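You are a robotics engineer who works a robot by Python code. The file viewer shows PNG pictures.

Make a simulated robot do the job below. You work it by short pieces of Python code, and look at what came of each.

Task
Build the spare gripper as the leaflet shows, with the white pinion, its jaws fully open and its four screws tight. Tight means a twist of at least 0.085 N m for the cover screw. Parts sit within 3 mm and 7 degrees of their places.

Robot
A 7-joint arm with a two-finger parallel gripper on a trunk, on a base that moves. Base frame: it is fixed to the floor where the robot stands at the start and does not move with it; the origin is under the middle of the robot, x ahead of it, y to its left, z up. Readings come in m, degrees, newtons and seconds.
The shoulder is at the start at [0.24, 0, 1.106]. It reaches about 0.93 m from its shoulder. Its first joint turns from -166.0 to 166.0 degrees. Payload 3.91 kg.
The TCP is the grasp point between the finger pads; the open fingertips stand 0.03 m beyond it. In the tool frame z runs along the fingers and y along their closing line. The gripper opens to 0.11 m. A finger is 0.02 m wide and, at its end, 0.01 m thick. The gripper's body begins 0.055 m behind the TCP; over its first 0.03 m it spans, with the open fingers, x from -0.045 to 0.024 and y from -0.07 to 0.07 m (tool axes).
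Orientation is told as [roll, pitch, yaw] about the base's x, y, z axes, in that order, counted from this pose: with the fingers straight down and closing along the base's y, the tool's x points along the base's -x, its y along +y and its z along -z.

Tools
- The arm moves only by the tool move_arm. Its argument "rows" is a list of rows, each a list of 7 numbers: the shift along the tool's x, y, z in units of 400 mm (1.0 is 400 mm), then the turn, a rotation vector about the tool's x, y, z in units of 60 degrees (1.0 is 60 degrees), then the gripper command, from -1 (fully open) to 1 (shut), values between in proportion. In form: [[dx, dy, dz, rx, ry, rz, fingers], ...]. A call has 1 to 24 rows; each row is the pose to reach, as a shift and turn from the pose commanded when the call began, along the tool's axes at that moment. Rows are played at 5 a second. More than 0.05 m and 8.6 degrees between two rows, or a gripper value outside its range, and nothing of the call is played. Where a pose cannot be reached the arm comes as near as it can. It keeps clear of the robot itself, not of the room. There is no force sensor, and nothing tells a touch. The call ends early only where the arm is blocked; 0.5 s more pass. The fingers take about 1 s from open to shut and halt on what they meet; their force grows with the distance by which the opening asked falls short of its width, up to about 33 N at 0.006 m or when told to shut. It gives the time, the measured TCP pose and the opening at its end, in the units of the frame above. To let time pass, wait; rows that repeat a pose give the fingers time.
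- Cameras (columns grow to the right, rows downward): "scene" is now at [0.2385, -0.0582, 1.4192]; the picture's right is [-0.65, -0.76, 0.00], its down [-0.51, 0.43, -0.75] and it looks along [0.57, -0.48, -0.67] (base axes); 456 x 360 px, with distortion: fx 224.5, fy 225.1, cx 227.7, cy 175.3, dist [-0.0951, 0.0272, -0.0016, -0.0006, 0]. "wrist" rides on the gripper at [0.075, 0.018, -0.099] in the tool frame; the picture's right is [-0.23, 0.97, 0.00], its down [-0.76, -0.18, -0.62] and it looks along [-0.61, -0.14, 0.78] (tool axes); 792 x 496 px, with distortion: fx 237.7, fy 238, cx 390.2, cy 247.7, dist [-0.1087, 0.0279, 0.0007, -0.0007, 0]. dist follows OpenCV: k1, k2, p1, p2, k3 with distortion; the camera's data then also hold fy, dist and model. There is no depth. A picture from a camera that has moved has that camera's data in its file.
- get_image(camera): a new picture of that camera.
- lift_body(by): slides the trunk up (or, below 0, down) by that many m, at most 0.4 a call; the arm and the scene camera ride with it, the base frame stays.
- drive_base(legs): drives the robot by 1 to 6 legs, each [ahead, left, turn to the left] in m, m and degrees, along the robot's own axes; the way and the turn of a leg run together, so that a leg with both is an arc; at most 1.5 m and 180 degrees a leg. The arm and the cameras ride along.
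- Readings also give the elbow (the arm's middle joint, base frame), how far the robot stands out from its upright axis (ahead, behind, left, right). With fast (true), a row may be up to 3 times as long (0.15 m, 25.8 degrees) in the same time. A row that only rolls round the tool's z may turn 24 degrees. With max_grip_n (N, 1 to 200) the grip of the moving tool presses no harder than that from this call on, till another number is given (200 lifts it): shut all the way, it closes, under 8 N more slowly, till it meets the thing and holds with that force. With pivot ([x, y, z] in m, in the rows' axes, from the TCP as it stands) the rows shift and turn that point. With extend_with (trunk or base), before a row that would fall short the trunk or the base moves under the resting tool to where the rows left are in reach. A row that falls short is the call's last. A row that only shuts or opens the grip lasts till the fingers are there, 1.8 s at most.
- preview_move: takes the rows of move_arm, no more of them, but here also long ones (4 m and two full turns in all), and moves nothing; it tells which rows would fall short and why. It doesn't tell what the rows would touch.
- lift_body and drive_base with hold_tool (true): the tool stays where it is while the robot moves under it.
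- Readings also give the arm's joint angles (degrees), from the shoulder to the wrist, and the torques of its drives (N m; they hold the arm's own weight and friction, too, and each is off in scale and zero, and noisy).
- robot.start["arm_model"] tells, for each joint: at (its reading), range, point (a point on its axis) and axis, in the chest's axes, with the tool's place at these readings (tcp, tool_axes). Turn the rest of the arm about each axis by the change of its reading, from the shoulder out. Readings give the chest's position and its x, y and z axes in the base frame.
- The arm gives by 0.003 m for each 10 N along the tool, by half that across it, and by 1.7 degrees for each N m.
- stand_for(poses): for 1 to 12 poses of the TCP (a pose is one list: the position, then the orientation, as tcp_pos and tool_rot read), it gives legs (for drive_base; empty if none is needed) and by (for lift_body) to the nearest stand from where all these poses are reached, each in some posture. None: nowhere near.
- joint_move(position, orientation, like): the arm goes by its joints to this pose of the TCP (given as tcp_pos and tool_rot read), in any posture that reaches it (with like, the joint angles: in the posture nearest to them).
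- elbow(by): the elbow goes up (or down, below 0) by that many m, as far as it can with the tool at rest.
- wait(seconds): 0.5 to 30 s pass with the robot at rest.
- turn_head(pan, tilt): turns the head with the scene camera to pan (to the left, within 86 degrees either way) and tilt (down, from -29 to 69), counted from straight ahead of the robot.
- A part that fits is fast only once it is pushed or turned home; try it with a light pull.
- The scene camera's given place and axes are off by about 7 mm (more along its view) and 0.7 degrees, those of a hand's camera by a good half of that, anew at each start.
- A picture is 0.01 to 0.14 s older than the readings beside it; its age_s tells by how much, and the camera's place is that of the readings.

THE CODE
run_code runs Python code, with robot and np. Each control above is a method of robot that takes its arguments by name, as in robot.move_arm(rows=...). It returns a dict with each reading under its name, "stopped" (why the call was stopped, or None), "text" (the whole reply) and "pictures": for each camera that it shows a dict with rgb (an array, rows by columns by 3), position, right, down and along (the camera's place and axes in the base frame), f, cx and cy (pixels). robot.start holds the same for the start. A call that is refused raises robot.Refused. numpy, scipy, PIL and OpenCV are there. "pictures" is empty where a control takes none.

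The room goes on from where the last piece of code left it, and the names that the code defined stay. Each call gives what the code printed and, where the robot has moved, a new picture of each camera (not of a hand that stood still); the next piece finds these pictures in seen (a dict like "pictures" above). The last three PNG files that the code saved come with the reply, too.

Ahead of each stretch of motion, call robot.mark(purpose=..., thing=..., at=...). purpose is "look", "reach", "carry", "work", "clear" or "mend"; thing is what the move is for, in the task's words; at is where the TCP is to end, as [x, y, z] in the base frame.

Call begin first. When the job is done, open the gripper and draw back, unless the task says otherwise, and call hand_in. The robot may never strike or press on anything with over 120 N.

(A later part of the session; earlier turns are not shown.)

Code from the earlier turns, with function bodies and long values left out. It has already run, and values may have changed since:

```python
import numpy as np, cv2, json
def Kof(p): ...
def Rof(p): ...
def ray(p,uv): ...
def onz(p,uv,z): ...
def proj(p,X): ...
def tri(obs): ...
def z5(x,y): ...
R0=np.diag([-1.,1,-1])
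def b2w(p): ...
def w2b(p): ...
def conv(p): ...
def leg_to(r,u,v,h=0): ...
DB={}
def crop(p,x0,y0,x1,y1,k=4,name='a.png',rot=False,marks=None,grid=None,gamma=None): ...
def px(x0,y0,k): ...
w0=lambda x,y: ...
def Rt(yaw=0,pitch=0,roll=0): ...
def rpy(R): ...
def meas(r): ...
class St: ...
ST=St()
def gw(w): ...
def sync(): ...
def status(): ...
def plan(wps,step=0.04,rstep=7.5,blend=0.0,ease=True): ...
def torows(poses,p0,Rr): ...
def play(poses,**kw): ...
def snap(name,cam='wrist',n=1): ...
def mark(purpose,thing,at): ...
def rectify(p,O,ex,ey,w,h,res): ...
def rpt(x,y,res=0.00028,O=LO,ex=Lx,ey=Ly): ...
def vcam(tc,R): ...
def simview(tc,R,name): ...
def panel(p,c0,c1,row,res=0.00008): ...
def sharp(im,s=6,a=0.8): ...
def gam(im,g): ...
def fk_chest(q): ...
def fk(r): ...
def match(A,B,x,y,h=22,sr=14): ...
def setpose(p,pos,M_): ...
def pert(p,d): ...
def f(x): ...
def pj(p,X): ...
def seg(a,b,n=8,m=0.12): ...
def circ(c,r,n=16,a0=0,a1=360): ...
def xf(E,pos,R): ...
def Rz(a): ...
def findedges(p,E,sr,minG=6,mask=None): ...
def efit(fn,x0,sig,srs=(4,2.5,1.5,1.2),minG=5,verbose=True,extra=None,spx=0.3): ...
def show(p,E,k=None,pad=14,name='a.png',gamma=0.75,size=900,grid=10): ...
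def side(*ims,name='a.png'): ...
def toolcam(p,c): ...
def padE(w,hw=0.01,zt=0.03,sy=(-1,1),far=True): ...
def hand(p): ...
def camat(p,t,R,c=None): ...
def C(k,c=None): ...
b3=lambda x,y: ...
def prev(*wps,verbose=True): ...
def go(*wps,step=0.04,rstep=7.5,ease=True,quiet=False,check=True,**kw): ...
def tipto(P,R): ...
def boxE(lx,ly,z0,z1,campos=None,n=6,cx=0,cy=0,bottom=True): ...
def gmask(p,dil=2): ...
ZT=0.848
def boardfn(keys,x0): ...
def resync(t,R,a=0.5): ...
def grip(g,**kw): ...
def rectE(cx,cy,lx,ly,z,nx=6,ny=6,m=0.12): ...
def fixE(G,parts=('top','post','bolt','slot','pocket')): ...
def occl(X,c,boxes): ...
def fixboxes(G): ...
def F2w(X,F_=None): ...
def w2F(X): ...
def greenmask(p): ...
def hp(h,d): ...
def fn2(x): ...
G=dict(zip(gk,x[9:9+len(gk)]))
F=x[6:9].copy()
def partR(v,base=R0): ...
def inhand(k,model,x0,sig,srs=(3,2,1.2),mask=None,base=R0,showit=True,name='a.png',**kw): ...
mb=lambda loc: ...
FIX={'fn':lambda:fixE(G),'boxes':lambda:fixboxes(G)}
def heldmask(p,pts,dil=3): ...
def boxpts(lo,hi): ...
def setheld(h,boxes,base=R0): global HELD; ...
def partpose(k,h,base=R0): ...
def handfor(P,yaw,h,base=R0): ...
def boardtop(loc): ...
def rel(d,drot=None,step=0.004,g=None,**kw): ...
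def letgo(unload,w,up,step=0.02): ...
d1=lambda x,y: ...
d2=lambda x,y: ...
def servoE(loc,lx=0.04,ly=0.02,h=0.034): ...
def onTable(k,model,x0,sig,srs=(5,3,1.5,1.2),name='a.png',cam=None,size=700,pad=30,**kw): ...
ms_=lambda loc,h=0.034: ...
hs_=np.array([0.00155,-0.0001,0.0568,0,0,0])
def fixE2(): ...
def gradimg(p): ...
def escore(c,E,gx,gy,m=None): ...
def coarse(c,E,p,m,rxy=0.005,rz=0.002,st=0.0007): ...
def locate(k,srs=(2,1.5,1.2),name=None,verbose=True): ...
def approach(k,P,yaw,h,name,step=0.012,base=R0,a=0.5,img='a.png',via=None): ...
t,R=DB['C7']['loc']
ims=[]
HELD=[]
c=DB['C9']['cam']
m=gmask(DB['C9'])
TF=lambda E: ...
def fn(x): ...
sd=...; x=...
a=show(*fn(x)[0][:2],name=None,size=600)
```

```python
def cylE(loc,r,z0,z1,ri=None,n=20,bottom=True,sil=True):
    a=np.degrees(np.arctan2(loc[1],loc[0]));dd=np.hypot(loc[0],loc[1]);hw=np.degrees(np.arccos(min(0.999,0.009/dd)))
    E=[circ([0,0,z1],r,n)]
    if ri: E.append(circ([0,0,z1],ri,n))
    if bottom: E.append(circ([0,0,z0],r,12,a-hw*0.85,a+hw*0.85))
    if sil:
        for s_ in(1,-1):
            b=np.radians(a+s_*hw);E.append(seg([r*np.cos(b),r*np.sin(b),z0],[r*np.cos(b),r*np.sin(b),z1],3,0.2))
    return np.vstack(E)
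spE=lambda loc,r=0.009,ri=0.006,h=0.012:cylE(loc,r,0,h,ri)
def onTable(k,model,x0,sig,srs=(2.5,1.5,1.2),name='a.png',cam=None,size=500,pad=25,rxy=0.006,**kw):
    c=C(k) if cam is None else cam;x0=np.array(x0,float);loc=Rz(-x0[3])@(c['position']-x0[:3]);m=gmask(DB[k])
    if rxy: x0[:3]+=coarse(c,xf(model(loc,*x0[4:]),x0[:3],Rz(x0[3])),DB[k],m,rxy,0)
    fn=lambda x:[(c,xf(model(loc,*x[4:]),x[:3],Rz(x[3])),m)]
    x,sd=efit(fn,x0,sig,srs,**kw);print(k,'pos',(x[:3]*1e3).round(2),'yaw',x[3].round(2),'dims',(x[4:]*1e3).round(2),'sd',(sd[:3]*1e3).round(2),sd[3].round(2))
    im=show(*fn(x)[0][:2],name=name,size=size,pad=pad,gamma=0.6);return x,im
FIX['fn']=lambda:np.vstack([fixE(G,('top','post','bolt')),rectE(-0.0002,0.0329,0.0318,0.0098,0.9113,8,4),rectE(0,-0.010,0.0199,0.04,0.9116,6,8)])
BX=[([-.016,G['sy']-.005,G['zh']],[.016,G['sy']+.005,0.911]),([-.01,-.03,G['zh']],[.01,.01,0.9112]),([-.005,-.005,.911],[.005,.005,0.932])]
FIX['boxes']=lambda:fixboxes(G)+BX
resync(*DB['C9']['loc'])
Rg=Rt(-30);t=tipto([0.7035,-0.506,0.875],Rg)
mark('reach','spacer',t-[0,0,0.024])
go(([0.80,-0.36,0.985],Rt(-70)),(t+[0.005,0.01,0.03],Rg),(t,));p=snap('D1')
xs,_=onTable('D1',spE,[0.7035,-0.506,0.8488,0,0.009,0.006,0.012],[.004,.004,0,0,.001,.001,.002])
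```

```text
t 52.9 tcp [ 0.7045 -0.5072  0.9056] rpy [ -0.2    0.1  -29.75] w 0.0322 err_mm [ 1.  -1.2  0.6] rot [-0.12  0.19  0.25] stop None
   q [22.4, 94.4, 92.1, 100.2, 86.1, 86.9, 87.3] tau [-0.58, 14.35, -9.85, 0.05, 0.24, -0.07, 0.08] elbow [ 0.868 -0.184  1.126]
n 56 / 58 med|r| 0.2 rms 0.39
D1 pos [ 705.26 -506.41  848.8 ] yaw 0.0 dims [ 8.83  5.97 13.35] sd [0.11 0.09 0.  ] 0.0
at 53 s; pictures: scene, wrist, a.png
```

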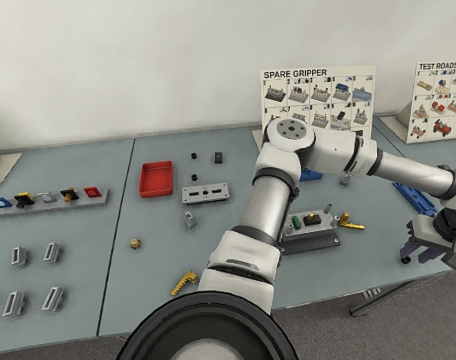

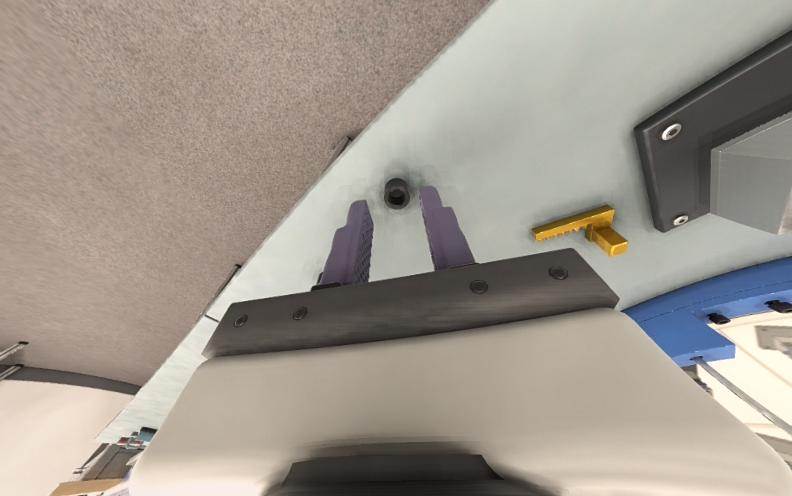

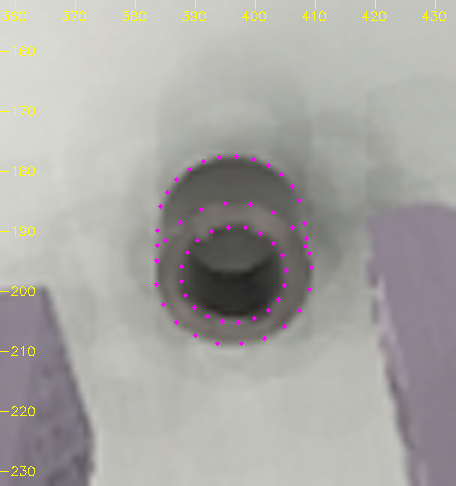

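```python
ks=['B1','B2','B3','B5','C5','C8','C9']
for k in ks:
    if 'cam' not in DB[k]: print('missing',k)
def plateE(loc,lx,ly,z0,z1): return boxE(lx,ly,z0,z1,loc,14)
x0=np.array([0.108,0.168,0.848,0.8565])
vv={}
for k in ks:
    loc=w2F(DB[k]['cam']['position']);E=plateE(loc,*x0);vv[k]=(loc,~occl(E[:,:3],loc,fixboxes(G)),gmask(DB[k])|heldmask(DB[k],[boxpts([-.022,-.012,.02],[.022,.012,.058])]))
fn=lambda x:[(DB[k]['cam'],TF(plateE(vv[k][0],*x)[vv[k][1]]),vv[k][2]) for k in ks]
x,sd=efit(fn,x0,[0.002]*4,srs=(2,1.5,1.2));print(x*1e3,sd*1e3);PL=x
# holder block corners on the bench, from located views
locate('D1',name='a.png');print(hand(DB['D1'])[0],DB['D1']['loc'][0],ST.p)
c=DB['D1']['cam'];show(c,TF(plateE(w2F(c['position']),*PL)),name='b.png',size=800)
```

```text
n 355 / 412 med|r| 0.21 rms 0.47
[109.3892 167.5295 849.5349 855.8113] [0.0501 0.0674 0.5976 0.1287]
D1 hand(F) [-125.49 -231.94  902.75] rpy(F) [ -0.28   0.11 -30.41] vis-read [ 1.2  2.8 -2.4] [-0.07  0.12 -0.03] vis-cmd [ 2.   1.2 -2.2] n 37 rms 0.48
[ 0.7043 -0.5075  0.9052] [ 0.7055 -0.5048  0.9028] [ 0.7035 -0.506   0.905 ]
at 53 s; pictures: a.png, b.png
```

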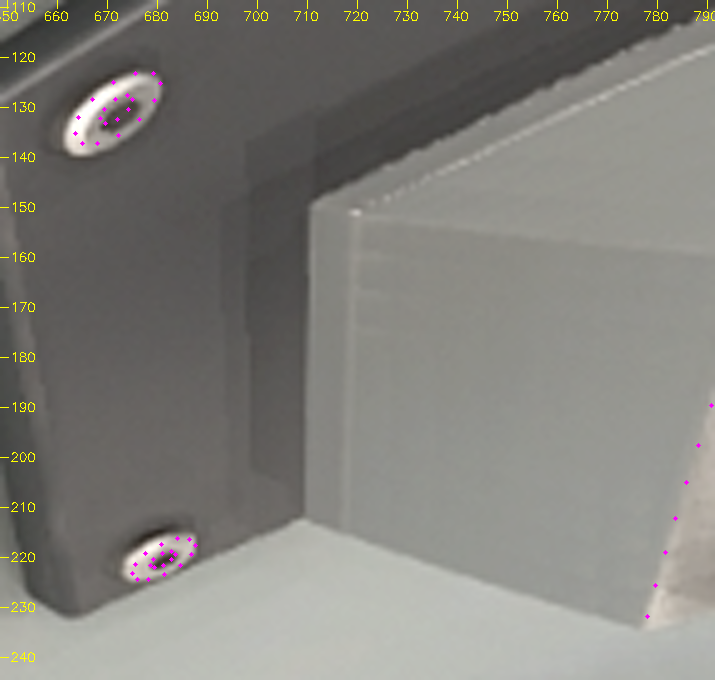

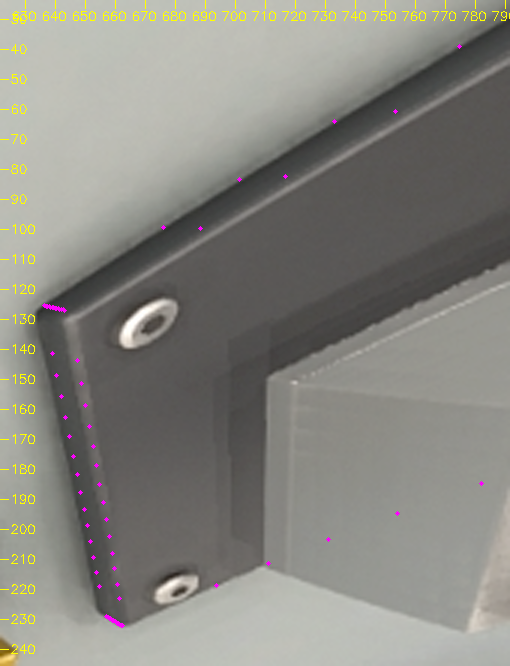

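```python
ZR=0.8486
resync(*hand(DB['D1']),a=0.2)
t=tipto([0.7052,-0.5064,ZR+0.0025],Rg)
go((t,Rg,gw(0.028)),step=0.01);snap('D2')
z0=hand(DB['D2'])[0][2]-ZR;print(z0,fk(ST.r)[0])
h2,i2=inhand('D2',spE,[0,0,z0,0,0,0,0.0089,0.006,0.0135],[.002,.002,0,0,0,0,.0005,.0005,.001],srs=(4,2,1.2))
assert abs(h2[1])<0.003 and abs(h2[0])<0.003
grip(1);snap('D3')
mark('carry','spacer',F2w([-0.02,-0.06,0.933]))
go((t+[0.005,0.01,0.05],),step=0.025);snap('D4')
h4,i4=inhand('D4',spE,np.r_[h2[0],0,h2[2],0,0,0,h2[6:]],[.002,.002,.0003,1,2,0,0,0,0.0002]);side(i2,i4)
```

```text
t 54.0 tcp [ 0.7056 -0.5066  0.8825] rpy [ -0.4    0.   -29.85] w 0.0281 err_mm [ 0.4 -0.2  1.4] rot [-0.35  0.2   0.15] stop None
   q [22.3, 92.8, 94.1, 100.3, 88.0, 85.2, 87.4] tau [-0.25, 14.7, -9.75, 0.35, 0.22, -0.06, 0.01] elbow [ 0.869 -0.186  1.113]
0.03353699584530301 [ 0.7051 -0.5071  0.882 ]
n 52 / 58 med|r| 0.14 rms 0.32
D2 pos [-0.0112  0.0915 33.537 ] rot [0. 0. 0.] [0.0091 0.0057 0.0126] sd [0.12 0.06 0.  ] [0. 0. 0.]
grip 0.0166 None t 54.8
t 56.1 tcp [ 0.7098 -0.4961  0.9315] rpy [ -0.4    0.   -29.85] w 0.0166 err_mm [-0.4  0.3  0.4] rot [-0.35  0.2   0.15] stop None
   q [20.2, 96.5, 89.8, 102.1, 83.7, 88.5, 87.6] tau [0.3, 14.38, -9.95, -0.61, 0.08, 0.07, 0.07] elbow [ 0.871 -0.17   1.138]
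n 30 / 58 med|r| 0.06 rms 0.19
D4 pos [-0.2138  0.063  33.5144] rot [ 0.1 -0.9  0. ] [0.0091 0.0057 0.0126] sd [0.16 0.12 0.28] [0.63 0.64 0.  ]
at 56 s; pictures: scene, wrist, a.png
```

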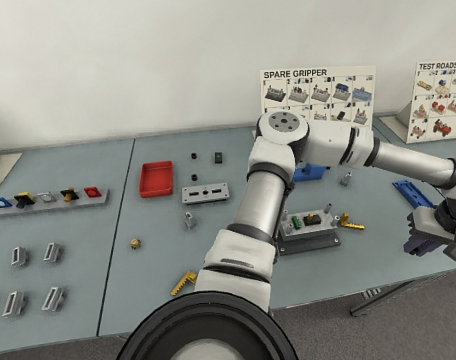

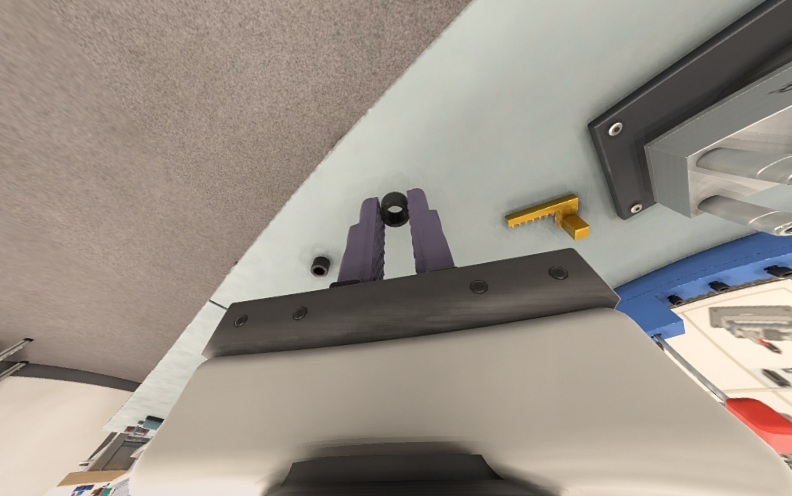

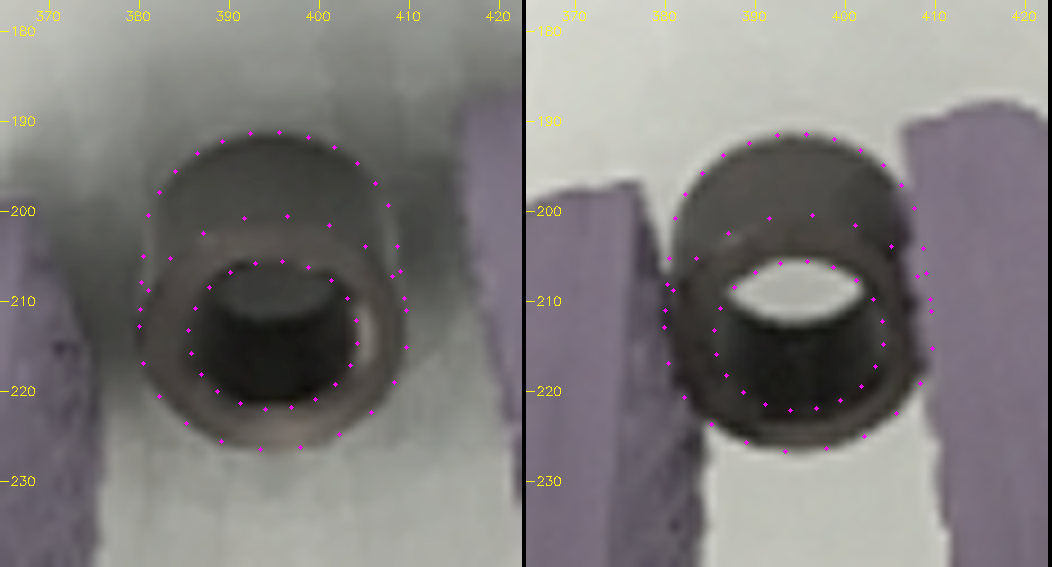

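```python
hsp=np.array([-0.0001,0.00005,0.0335,0,0,0]);setheld(hsp,[([-.009,-.009,0],[.009,.009,.013])])
def carry(P,yaw,h,name,vias=(),base=R0,img='a.png',**kw):
    tg=handfor(P,yaw,h,base)
    go(*[(v[0],v[1] if len(v)>1 and v[1] is not None else tg[1]) for v in vias],tg,quiet=True,**kw);snap(name);locate(name,name=img);return partpose(name,h,base)
carry([0.02,-0.06,G['zp']+0.012],-30,hsp,'D5',vias=[([0.76,-0.44,0.985],),([0.84,-0.345,0.99],)],img=None)
approach('D5',[0.02,-0.06,G['zp']+0.002],-30,hsp,'D6',step=0.006)
crop(DB['D6'],365,170,425,240,10,'b.png',grid=10,gamma=0.6)
```

```text
D5 hand(F) [ 18.88 -57.93 978.22] rpy(F) [  0.06   0.2  -29.96] vis-read [-1.5  1.9 -0.6] [ 0.15  0.07 -0.01] vis-cmd [-1.   2.  -0.3] n 163 rms 0.28
  part(F) mm [ 18.91 -57.86 944.72] rpy [  0.06   0.2  -29.96]
D6 hand(F) [ 20.18 -60.47 968.68] rpy(F) [  0.1    0.06 -29.91] vis-read [-0.7  0.9 -1.4] [ 0.11 -0.03  0.01] vis-cmd [ 0.3 -0.5  0.2] n 158 rms 0.25
   tau [0.15, 12.38, -9.33, -0.77, 0.19, -0.03, 0.08] w 0.0166
  part(F) mm [ 20.29 -60.4  935.18] rpy [  0.1    0.06 -29.91]
at 59 s; pictures: scene, wrist, a.png, b.png
```

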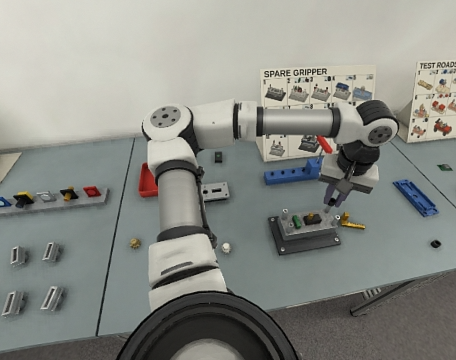

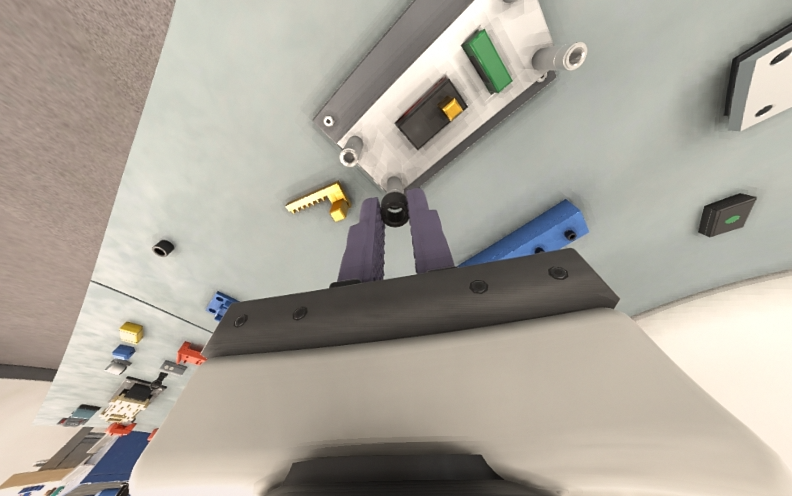

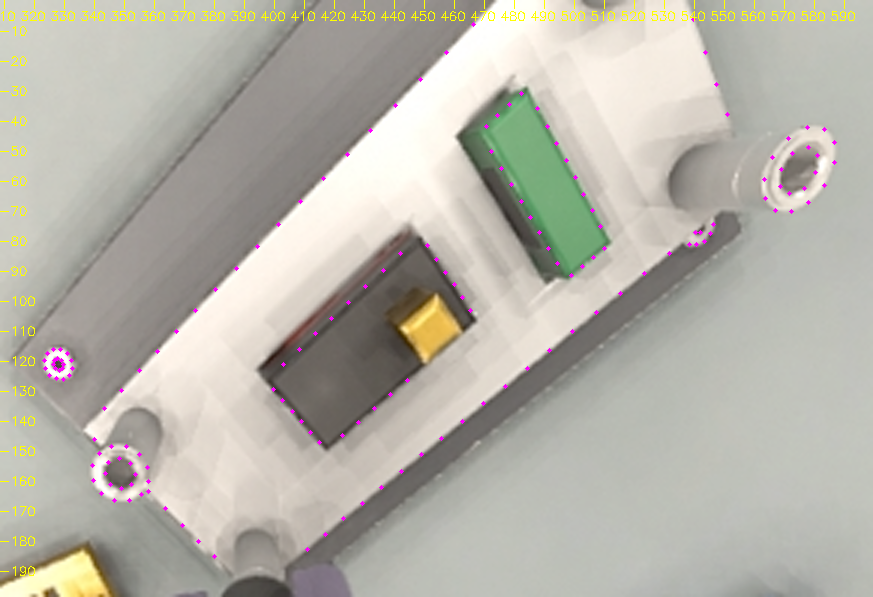

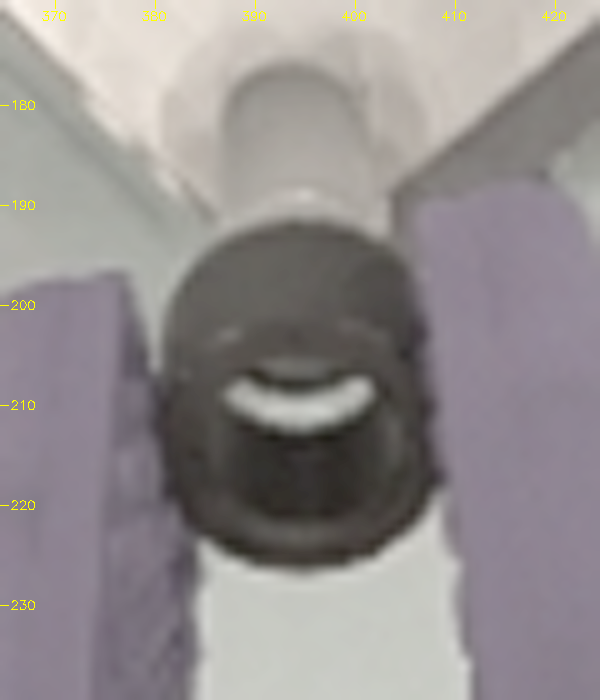

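```python
def lag(k): return (DB[k]['loc'][0]-DB[k]['cmd'][0])*1e3
approach('D6',[0.02,-0.06,G['zp']-0.005],-30,hsp,'D7',step=0.003,img=None)
if lag('D7')[2]<1.5:
    approach('D7',[0.02,-0.06,G['zh']-0.0015],-30,hsp,'D8',step=0.008,img=None)
    side(*[crop(DB[k],365,170,425,240,8,None,grid=10,gamma=0.6) for k in('D7','D8')])
```

```text
D7 hand(F) [ 19.84 -60.46 961.41] rpy(F) [  0.1    0.12 -29.95] vis-read [-1.7  1.  -1. ] [ 0.09 -0.03 -0.02] vis-cmd [-0.  -0.5 -0.1] n 156 rms 0.29
   tau [-0.33, 12.42, -9.21, -0.23, 0.22, -0.14, 0.0] w 0.0166
  part(F) mm [ 19.92 -60.39 927.91] rpy [  0.1    0.12 -29.95]
D8 hand(F) [ 19.92 -60.11 934.68] rpy(F) [ -0.13  -0.43 -29.94] vis-read [-1.1  0.3 -1.1] [ 0.13  0.01 -0.09] vis-cmd [ 0.  -0.1  2.1] n 151 rms 0.37
   tau [-0.23, 10.92, -6.16, -0.62, 0.49, 0.02, 0.07] w 0.0166
  part(F) mm [ 20.21 -60.3  901.18] rpy [ -0.13  -0.43 -29.94]
at 61 s; pictures: scene, wrist, a.png
```

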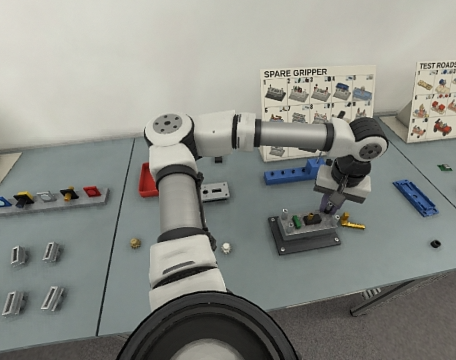

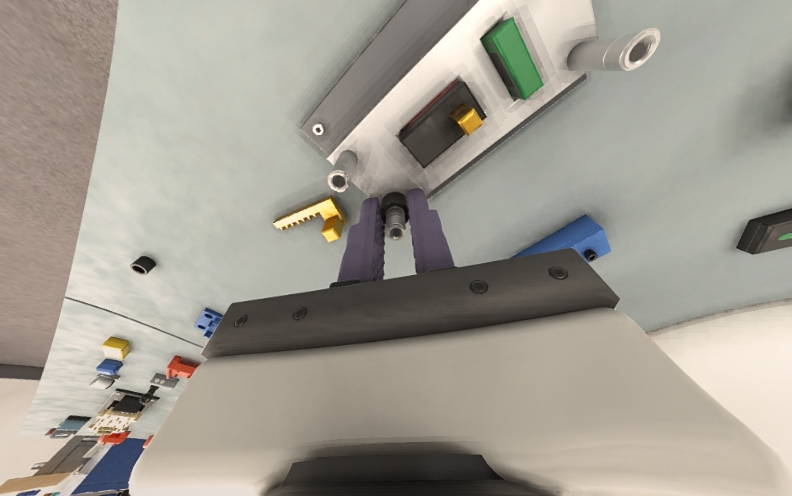

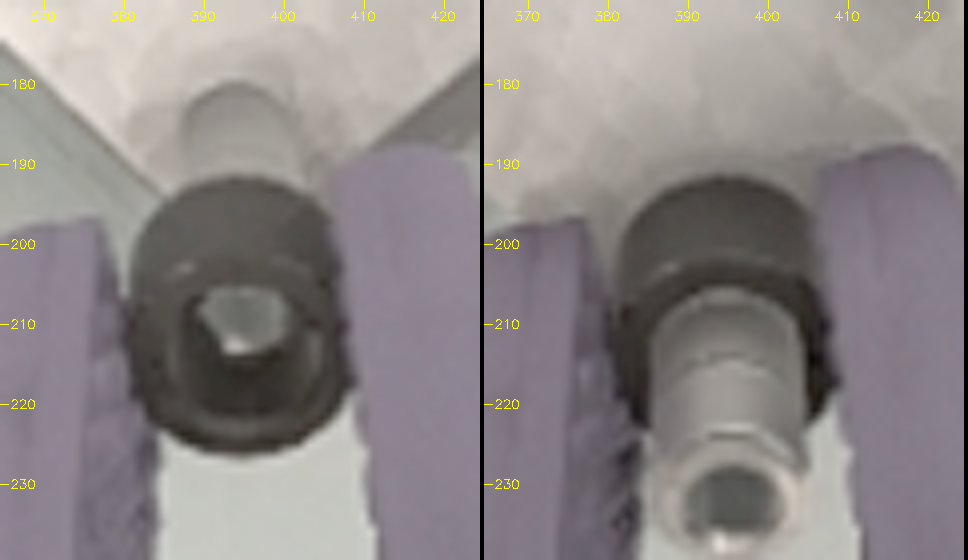

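```python
ZR=0.8483
def spbox(sx,sy): return ([sx*.02-.009,sy*.06-.009,G['zh']],[sx*.02+.009,sy*.06+.009,G['zh']+.0135])
def leave(k,unload,w,up,then=(),thing='',step=0.04,**kw):
    """open, rise straight up, and go on through the waypoints in one flowing move"""
    global HELD
    mark('clear',thing,ST.p+[0,0,up])
    p0=ST.p+[0,0,unload]
    play([(p0,ST.R,ST.g)]+[(p0,ST.R,gw(w))]*4+[(p0+[0,0,z],ST.R,gw(w)) for z in np.linspace(0,up,int(np.ceil(up/0.018))+1)[1:]]);HELD=[]
def pick_spacer(xy,yaw,tag,vias,post):
    Rg=Rt(yaw);t=tipto([xy[0],xy[1],0.875],Rg);mark('reach','spacer',t-[0,0,0.024])
    go(*[(v[0],v[1] if len(v)>1 else Rg,gw(0.032)) for v in vias],(t+[0,0,0.025],Rg,gw(0.032)),(t,));snap(tag+'1')
    xs,i1=onTable(tag+'1',spE,[xy[0],xy[1],ZR,0,0.009,0.0058,0.013],[.004,.004,0,0,.001,.001,.002],name=None);side(i1)
    assert abs(xs[4]-0.009)<0.0006 and abs(xs[5]-0.0058)<0.0006 and abs(xs[6]-0.013)<0.002,'spacer not found'
    resync(*hand(DB[tag+'1']),a=0.2);t=tipto([xs[0],xs[1],ZR+0.003],Rg)
    go((t,Rg,gw(0.028)),step=0.01);snap(tag+'2');z0=hand(DB[tag+'2'])[0][2]-ZR
    h2,i2=inhand(tag+'2',spE,[0,0,z0,0,0,0,0.0091,0.0057,0.0126],[.002,.002,0,0,0,0,.0005,.0005,.001],srs=(4,2,1.2),showit=False);side(i1,i2)
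    assert abs(h2[1])<0.003 and abs(h2[0])<0.003 and abs(h2[6]-0.009)<0.0005
    mark('reach','spacer',t);grip(1);snap(tag+'3')
    assert 0.015<ST.r['grip_width']<0.018
    return h2
def place_spacer(post,yaw,tag,h2,vias):
    h=np.r_[h2[0],0,h2[2],0,0,0];setheld(h,[([-.009,-.009,0],[.009,.009,.013])]);x,y=post[0]*0.02,post[1]*0.06
    mark('carry','spacer',F2w([x,y,G['zh']+h[2]]))
    carry([x,y,G['zp']+0.008],yaw,h,tag+'4',vias=[(ST.p+[0,0,0.04],ST.R)]+vias,img=None)
    h4,i4=inhand(tag+'4',spE,np.r_[h,h2[6:]],[.001,.001,.0002,1,1,0,0,0,0.0002],showit=False,srs=(2,1.2));side(i4)
    return h,h4
def seat_spacer(post,yaw,tag,h):
    x,y=post[0]*0.02,post[1]*0.06
    approach(tag+'4',[x,y,G['zp']-0.005],yaw,h,tag+'5',step=0.004,img=None,via=0.008)
    assert lag(tag+'5')[2]<1.6,'caught on the post'
    approach(tag+'5',[x,y,G['zh']-0.001],yaw,h,tag+'6',step=0.009,img=None)
    side(*[crop(DB[tag+k],365,170,425,240,7,None,grid=10,gamma=0.6) for k in '456']);BX.append(spbox(*post))
BX.append(spbox(1,-1))
xy=onz(DB['D8']['cam'],(143,265),0.854);print(xy)
leave('D8',0.0015,0.028,0.045,thing='spacer')
h2=pick_spacer((0.728,-0.613),-30,'E',[([0.83,-0.40,0.985],)],(-1,-1))
```

```text
[ 0.7275 -0.6129  0.854 ]
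t 66.1 tcp [ 0.728  -0.6136  0.9082] rpy [ -0.1   -0.3  -30.35] w 0.0314 err_mm [-0.  -0.6  3.2] rot [-0.24 -0.21 -0.35] stop None
   q [37.5, 93.9, 93.0, 72.0, 85.7, 88.2, 101.0] tau [-0.12, 18.17, -9.48, 0.06, 0.14, 0.09, 0.07] elbow [ 0.81  -0.261  1.121]
n 52 / 58 med|r| 0.15 rms 0.32
E1 pos [ 729.42 -616.43  848.3 ] yaw 0.0 dims [ 9.06  5.65 12.86] sd [0.12 0.1  0.  ] 0.0
t 67.4 tcp [ 0.7292 -0.6154  0.8812] rpy [ -0.1   -0.3  -30.35] w 0.0284 err_mm [-0.2  1.  -0.1] rot [-0.24 -0.21 -0.35] stop None
   q [37.9, 92.0, 94.4, 71.2, 87.1, 86.3, 101.5] tau [-0.16, 17.8, -9.15, 0.33, 0.13, 0.04, 0.03] elbow [ 0.811 -0.262  1.106]
n 48 / 58 med|r| 0.12 rms 0.34
E2 pos [ 1.0108 -0.3532 32.6375] rot [0. 0. 0.] [0.009  0.0057 0.0127] sd [0.13 0.07 0.  ] [0. 0. 0.]
grip 0.0169 None t 68.4
at 68 s; pictures: scene, wrist, a.png
```

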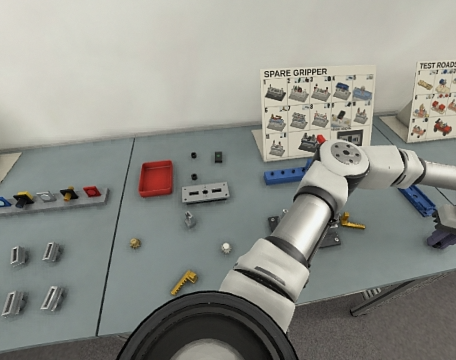

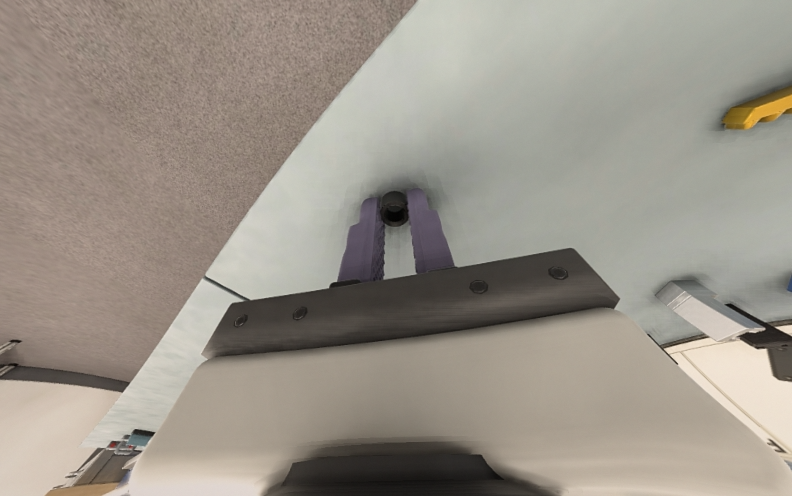

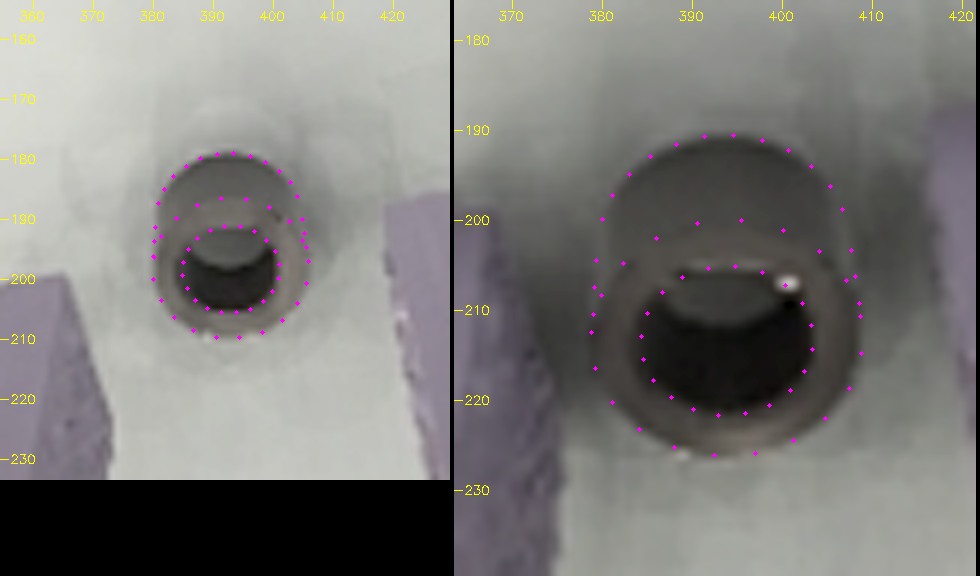

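```python
h,h4=place_spacer((-1,-1),-30,'E',h2,[([0.765,-0.48,0.975],),([0.805,-0.345,0.985],)])
def spsize(k,h):
    x,_=inhand(k,spE,np.r_[h[:3],0,0,0,0.0091,0.0057,0.0126],[.002,.001,.003,0,0,0,0,0,0],showit=False,srs=(2,1.2,1.0),verbose=False);return x
for k in('D2','D3','D4','D5'): spsize(k,hsp)
for k in('E2','E3','E4'): spsize(k,h)
side(*[crop(DB[k],365,170,425,240,7,None,grid=10,gamma=0.6) for k in('D5','E4')])
```

```text
E4 hand(F) [-18.84 -59.09 970.9 ] rpy(F) [  0.03  -0.01 -30.18] vis-read [-1.7  1.9 -1.9] [0.11 0.07 0.01] vis-cmd [ 0.3  1.4 -2.8] n 168 rms 0.33
  part(F) mm [-19.7  -58.57 938.26] rpy [  0.03  -0.01 -30.18]
n 29 / 58 med|r| 0.12 rms 0.31
E4 pos [ 0.9285  0.0276 32.6203] rot [-0.07 -0.34  0.  ] [0.009  0.0057 0.0128] sd [0.13 0.13 0.19] [0.69 0.68 0.  ]
D2 pos [-0.2391  0.0643 33.9425] rot [0. 0. 0.] [0.0091 0.0057 0.0126] sd [0.27 0.07 0.48] [0. 0. 0.]
D3 pos [-0.4261 -0.0375 34.1741] rot [0. 0. 0.] [0.0091 0.0057 0.0126] sd [0.33 0.12 0.61] [0. 0. 0.]
D4 pos [-0.4436  0.018  34.1453] rot [0. 0. 0.] [0.0091 0.0057 0.0126] sd [0.33 0.1  0.63] [0. 0. 0.]
D5 pos [-0.3175  0.0221 33.9247] rot [0. 0. 0.] [0.0091 0.0057 0.0126] sd [0.32 0.11 0.6 ] [0. 0. 0.]
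E2 pos [ 0.8312 -0.3846 32.8436] rot [0. 0. 0.] [0.0091 0.0057 0.0126] sd [0.27 0.07 0.49] [0. 0. 0.]
E3 pos [ 0.8695 -0.0716 32.6393] rot [0. 0. 0.] [0.0091 0.0057 0.0126] sd [0.32 0.11 0.58] [0. 0. 0.]
E4 pos [ 0.9008  0.0259 32.6051] rot [0. 0. 0.] [0.0091 0.0057 0.0126] sd [0.31 0.1  0.58] [0. 0. 0.]
at 71 s; pictures: scene, wrist, a.png
```

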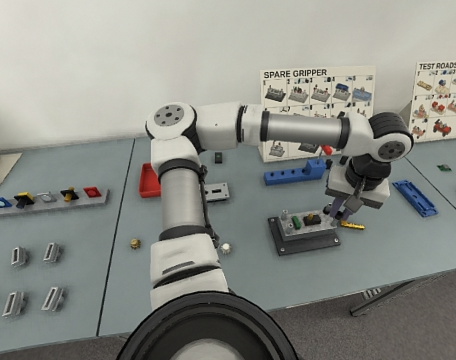

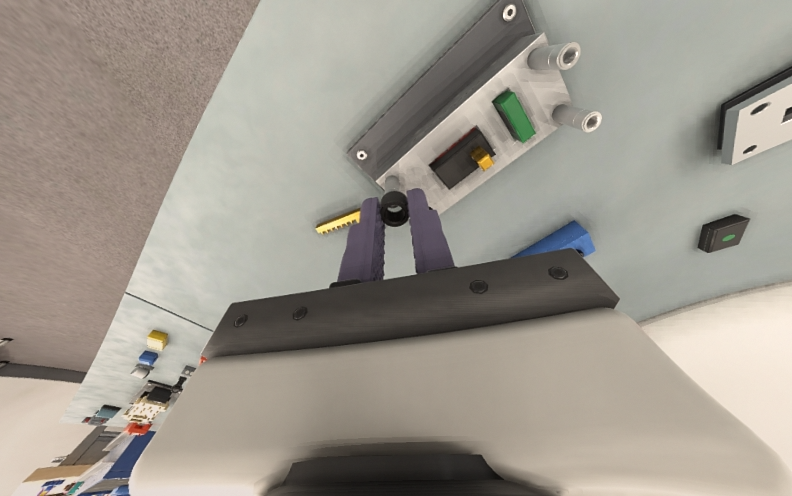

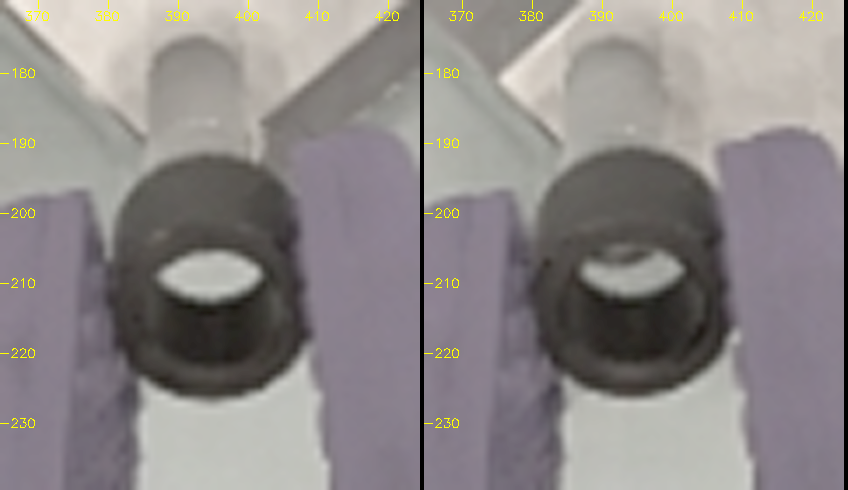

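```python
h=np.array([0.00087,0,0.0327,0,0,0]);seat_spacer((-1,-1),-30,'E',h)
```

```text
E5 hand(F) [-19.53 -60.52 960.22] rpy(F) [  0.04  -0.13 -30.21] vis-read [-0.9  1.8 -2. ] [ 0.05 -0.03 -0.03] vis-cmd [-0.3 -0.1 -0.5] n 169 rms 0.37
   tau [-0.14, 11.51, -8.91, -0.6, 0.11, -0.08, 0.06] w 0.0169
  part(F) mm [-20.21 -60.1  927.51] rpy [  0.04  -0.13 -30.21]
E6 hand(F) [-19.18 -60.18 933.77] rpy(F) [ -0.01  -0.08 -30.16] vis-read [-0.8  1.7 -1.9] [-0.02  0.05  0.  ] vis-cmd [0.1 0.3 1.4] n 154 rms 0.38
   tau [-0.44, 11.28, -7.65, 0.08, 0.24, -0.08, -0.01] w 0.0169
  part(F) mm [-19.89 -59.77 901.07] rpy [ -0.01  -0.08 -30.16]
at 73 s; pictures: scene, wrist, a.png
```

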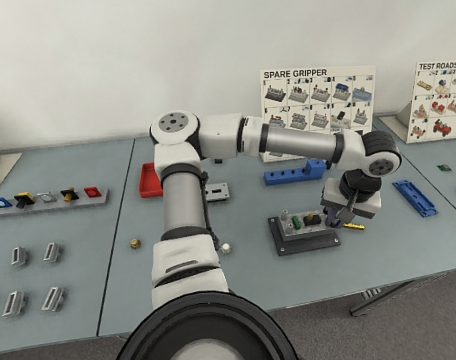

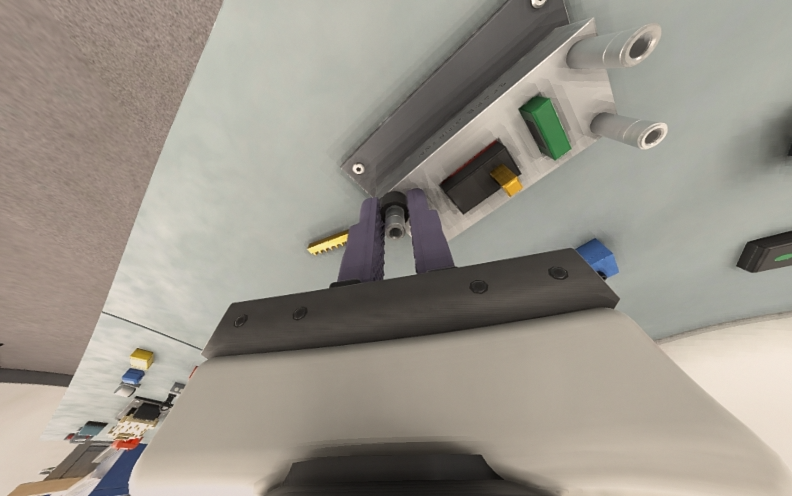

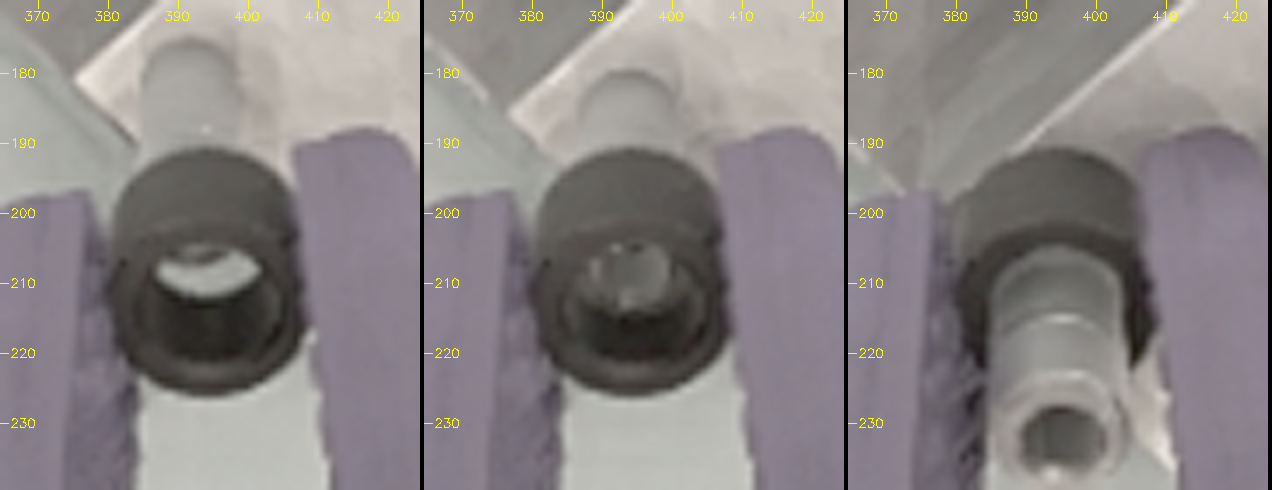

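```python
leave('E6',0.001,0.028,0.047,thing='spacer')
h2=pick_spacer((1.070,0.0102),45,'F',[([0.85,-0.26,0.99],Rt(-15))],(1,1))
```

```text
t 79.1 tcp [1.0702 0.0092 0.905 ] rpy [ 0.1   0.2  44.95] w 0.0314 err_mm [ 0.2 -1.   0. ] rot [-0.07  0.21 -0.05] stop None
   q [-52.2, 91.8, 89.4, 98.9, 88.1, 90.3, 88.3] tau [0.28, 15.16, -10.15, -0.05, 0.22, -0.06, 0.04] elbow [0.798 0.25  1.105]
n 55 / 58 med|r| 0.15 rms 0.39
F1 pos [1068.54   12.09  848.3 ] yaw 0.0 dims [ 8.86  5.53 13.31] sd [0.12 0.09 0.  ] 0.0
t 80.4 tcp [1.0699 0.0113 0.8822] rpy [ 0.1   0.1  44.95] w 0.0279 err_mm [ 1.3 -0.8  0.9] rot [ 0.    0.14 -0.05] stop None
   q [-52.5, 90.2, 91.4, 99.1, 90.0, 88.6, 88.4] tau [-0.08, 14.99, -10.1, 0.44, 0.15, 0.03, 0.01] elbow [0.794 0.251 1.094]
n 53 / 58 med|r| 0.24 rms 0.44
F2 pos [-0.601   0.1475 33.8313] rot [0. 0. 0.] [0.0092 0.0058 0.0123] sd [0.13 0.07 0.  ] [0. 0. 0.]
grip 0.0167 None t 81.2
at 81 s; pictures: scene, wrist, a.png
```

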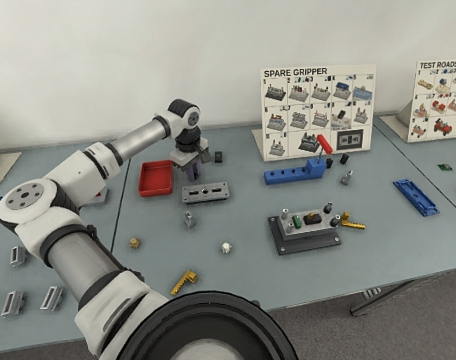

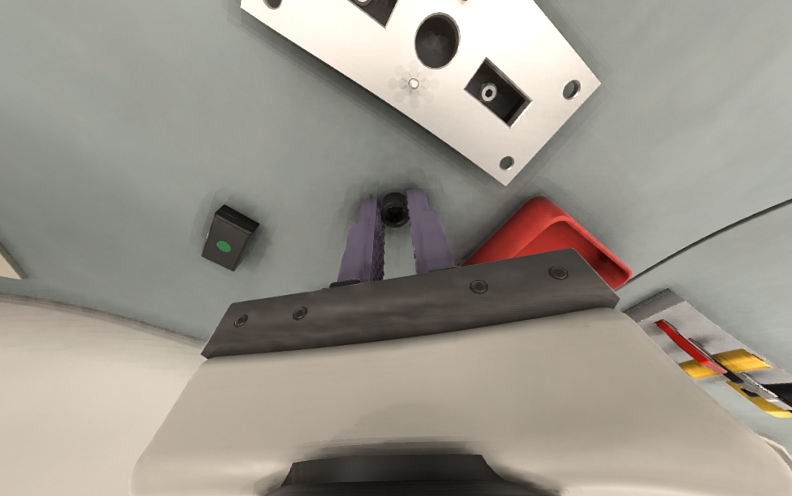

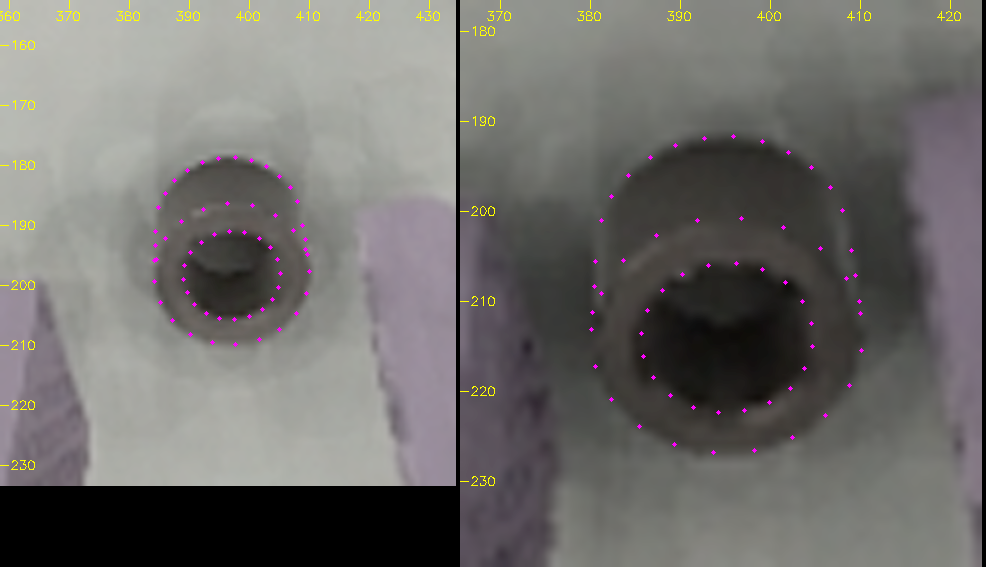

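```python
h,h4=place_spacer((1,1),45,'F',h2,[([1.0,-0.06,0.975],),([0.865,-0.195,0.987],)])
xa=spsize('F3',h);xb_=spsize('F4',h)
hh=(xa[:3]+xb_[:3]+h[:3])/3
assert np.abs(hh-h[:3]).max()<0.0012
h=np.r_[hh[0],0,hh[2],0,0,0];seat_spacer((1,1),45,'F',h)
```

```text
F4 hand(F) [ 21.48  59.02 975.6 ] rpy(F) [ 0.02 -0.03 44.86] vis-read [ 0.5 -0.4 -1.3] [ 0.05  0.1  -0.04] vis-cmd [ 1.9 -0.5  0.8] n 162 rms 0.3
  part(F) mm [ 21.91  59.47 941.77] rpy [ 0.02 -0.03 44.86]
n 30 / 58 med|r| 0.13 rms 0.24
F4 pos [-0.6132  0.0383 33.829 ] rot [0.61 0.04 0.  ] [0.0092 0.0058 0.0123] sd [0.14 0.14 0.19] [0.69 0.59 0.  ]
F3 pos [-0.7407 -0.0377 34.2456] rot [0. 0. 0.] [0.0091 0.0057 0.0126] sd [0.34 0.11 0.63] [0. 0. 0.]
F4 pos [-0.1889 -0.0083 33.3459] rot [0. 0. 0.] [0.0091 0.0057 0.0126] sd [0.37 0.1  0.67] [0. 0. 0.]
F5 hand(F) [ 19.3   59.87 961.79] rpy(F) [-0.24  0.03 45.32] vis-read [ 0.5  0.8 -0.4] [-0.06  0.1  -0.05] vis-cmd [-0.3  0.2 -0. ] n 158 rms 0.3
   tau [0.34, 10.02, -7.7, -0.04, -0.34, -0.16, 0.02] w 0.0167
  part(F) mm [ 19.75  60.12 927.98] rpy [-0.24  0.03 45.32]
F6 hand(F) [ 19.3   59.6  935.05] rpy(F) [-0.14  0.01 44.9 ] vis-read [ 0.1 -0.2 -0.6] [ 0.08  0.1  -0.09] vis-cmd [-0.3 -0.   1.6] n 160 rms 0.38
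   tau [0.28, 9.15, -5.41, -0.25, 0.09, -0.25, 0.11] w 0.0167
  part(F) mm [ 19.71  59.9  901.24] rpy [-0.14  0.01 44.9 ]
at 86 s; pictures: scene, wrist, a.png
```

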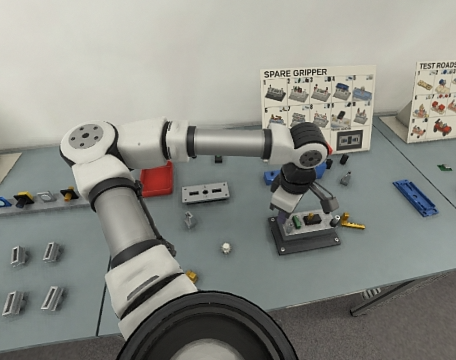

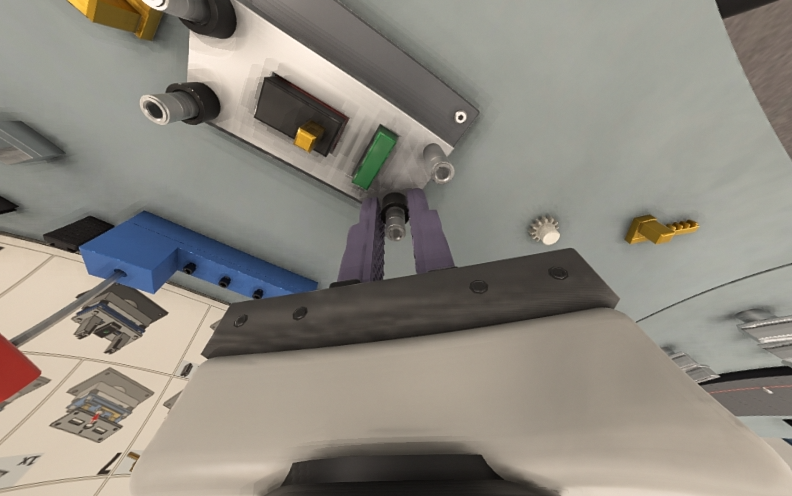

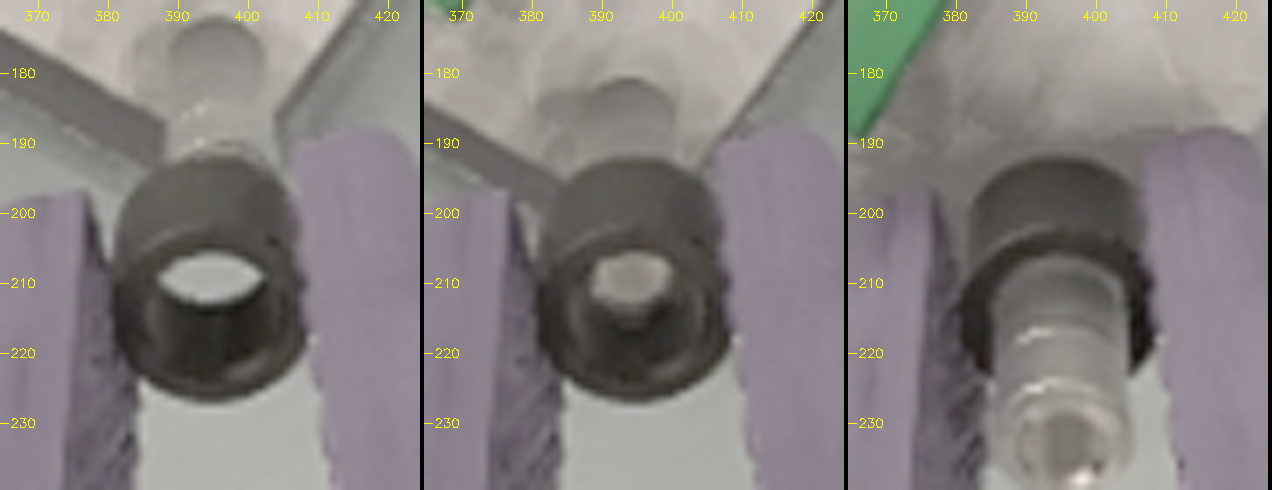

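```python
leave('F6',0.001,0.028,0.047,thing='spacer')
h2=pick_spacer((1.1755,0.0095),10,'G',[([0.92,-0.16,0.985],Rt(38))],(-1,1))
```

```text
t 91.6 tcp [1.1756 0.0078 0.9044] rpy [-0.1   0.2  10.15] w 0.0322 err_mm [ 0.1 -1.7 -0.6] rot [-0.13  0.18  0.15] stop None
   q [-37.7, 90.7, 89.0, 71.1, 89.5, 91.1, 136.6] tau [0.04, 18.25, -9.43, 0.27, 0.08, 0.11, 0.05] elbow [0.853 0.177 1.101]
n 55 / 58 med|r| 0.17 rms 0.3
G1 pos [1176.02    9.08  848.3 ] yaw 0.0 dims [ 8.93  5.65 12.92] sd [0.14 0.05 0.  ] 0.0
t 92.9 tcp [1.1757 0.0102 0.8836] rpy [-0.1   0.2  10.15] w 0.0277 err_mm [-0.4  1.1  2.3] rot [-0.13  0.18  0.15] stop None
   q [-37.9, 89.1, 90.2, 70.9, 90.6, 89.4, 136.9] tau [-0.42, 18.2, -9.26, 0.51, 0.15, 0.03, 0.03] elbow [0.857 0.179 1.092]
n 50 / 58 med|r| 0.17 rms 0.38
G2 pos [-0.411  -1.117  34.4716] rot [0. 0. 0.] [0.0092 0.0058 0.0123] sd [0.13 0.08 0.  ] [0. 0. 0.]
grip 0.017 None t 93.7
at 94 s; pictures: scene, wrist, a.png
```

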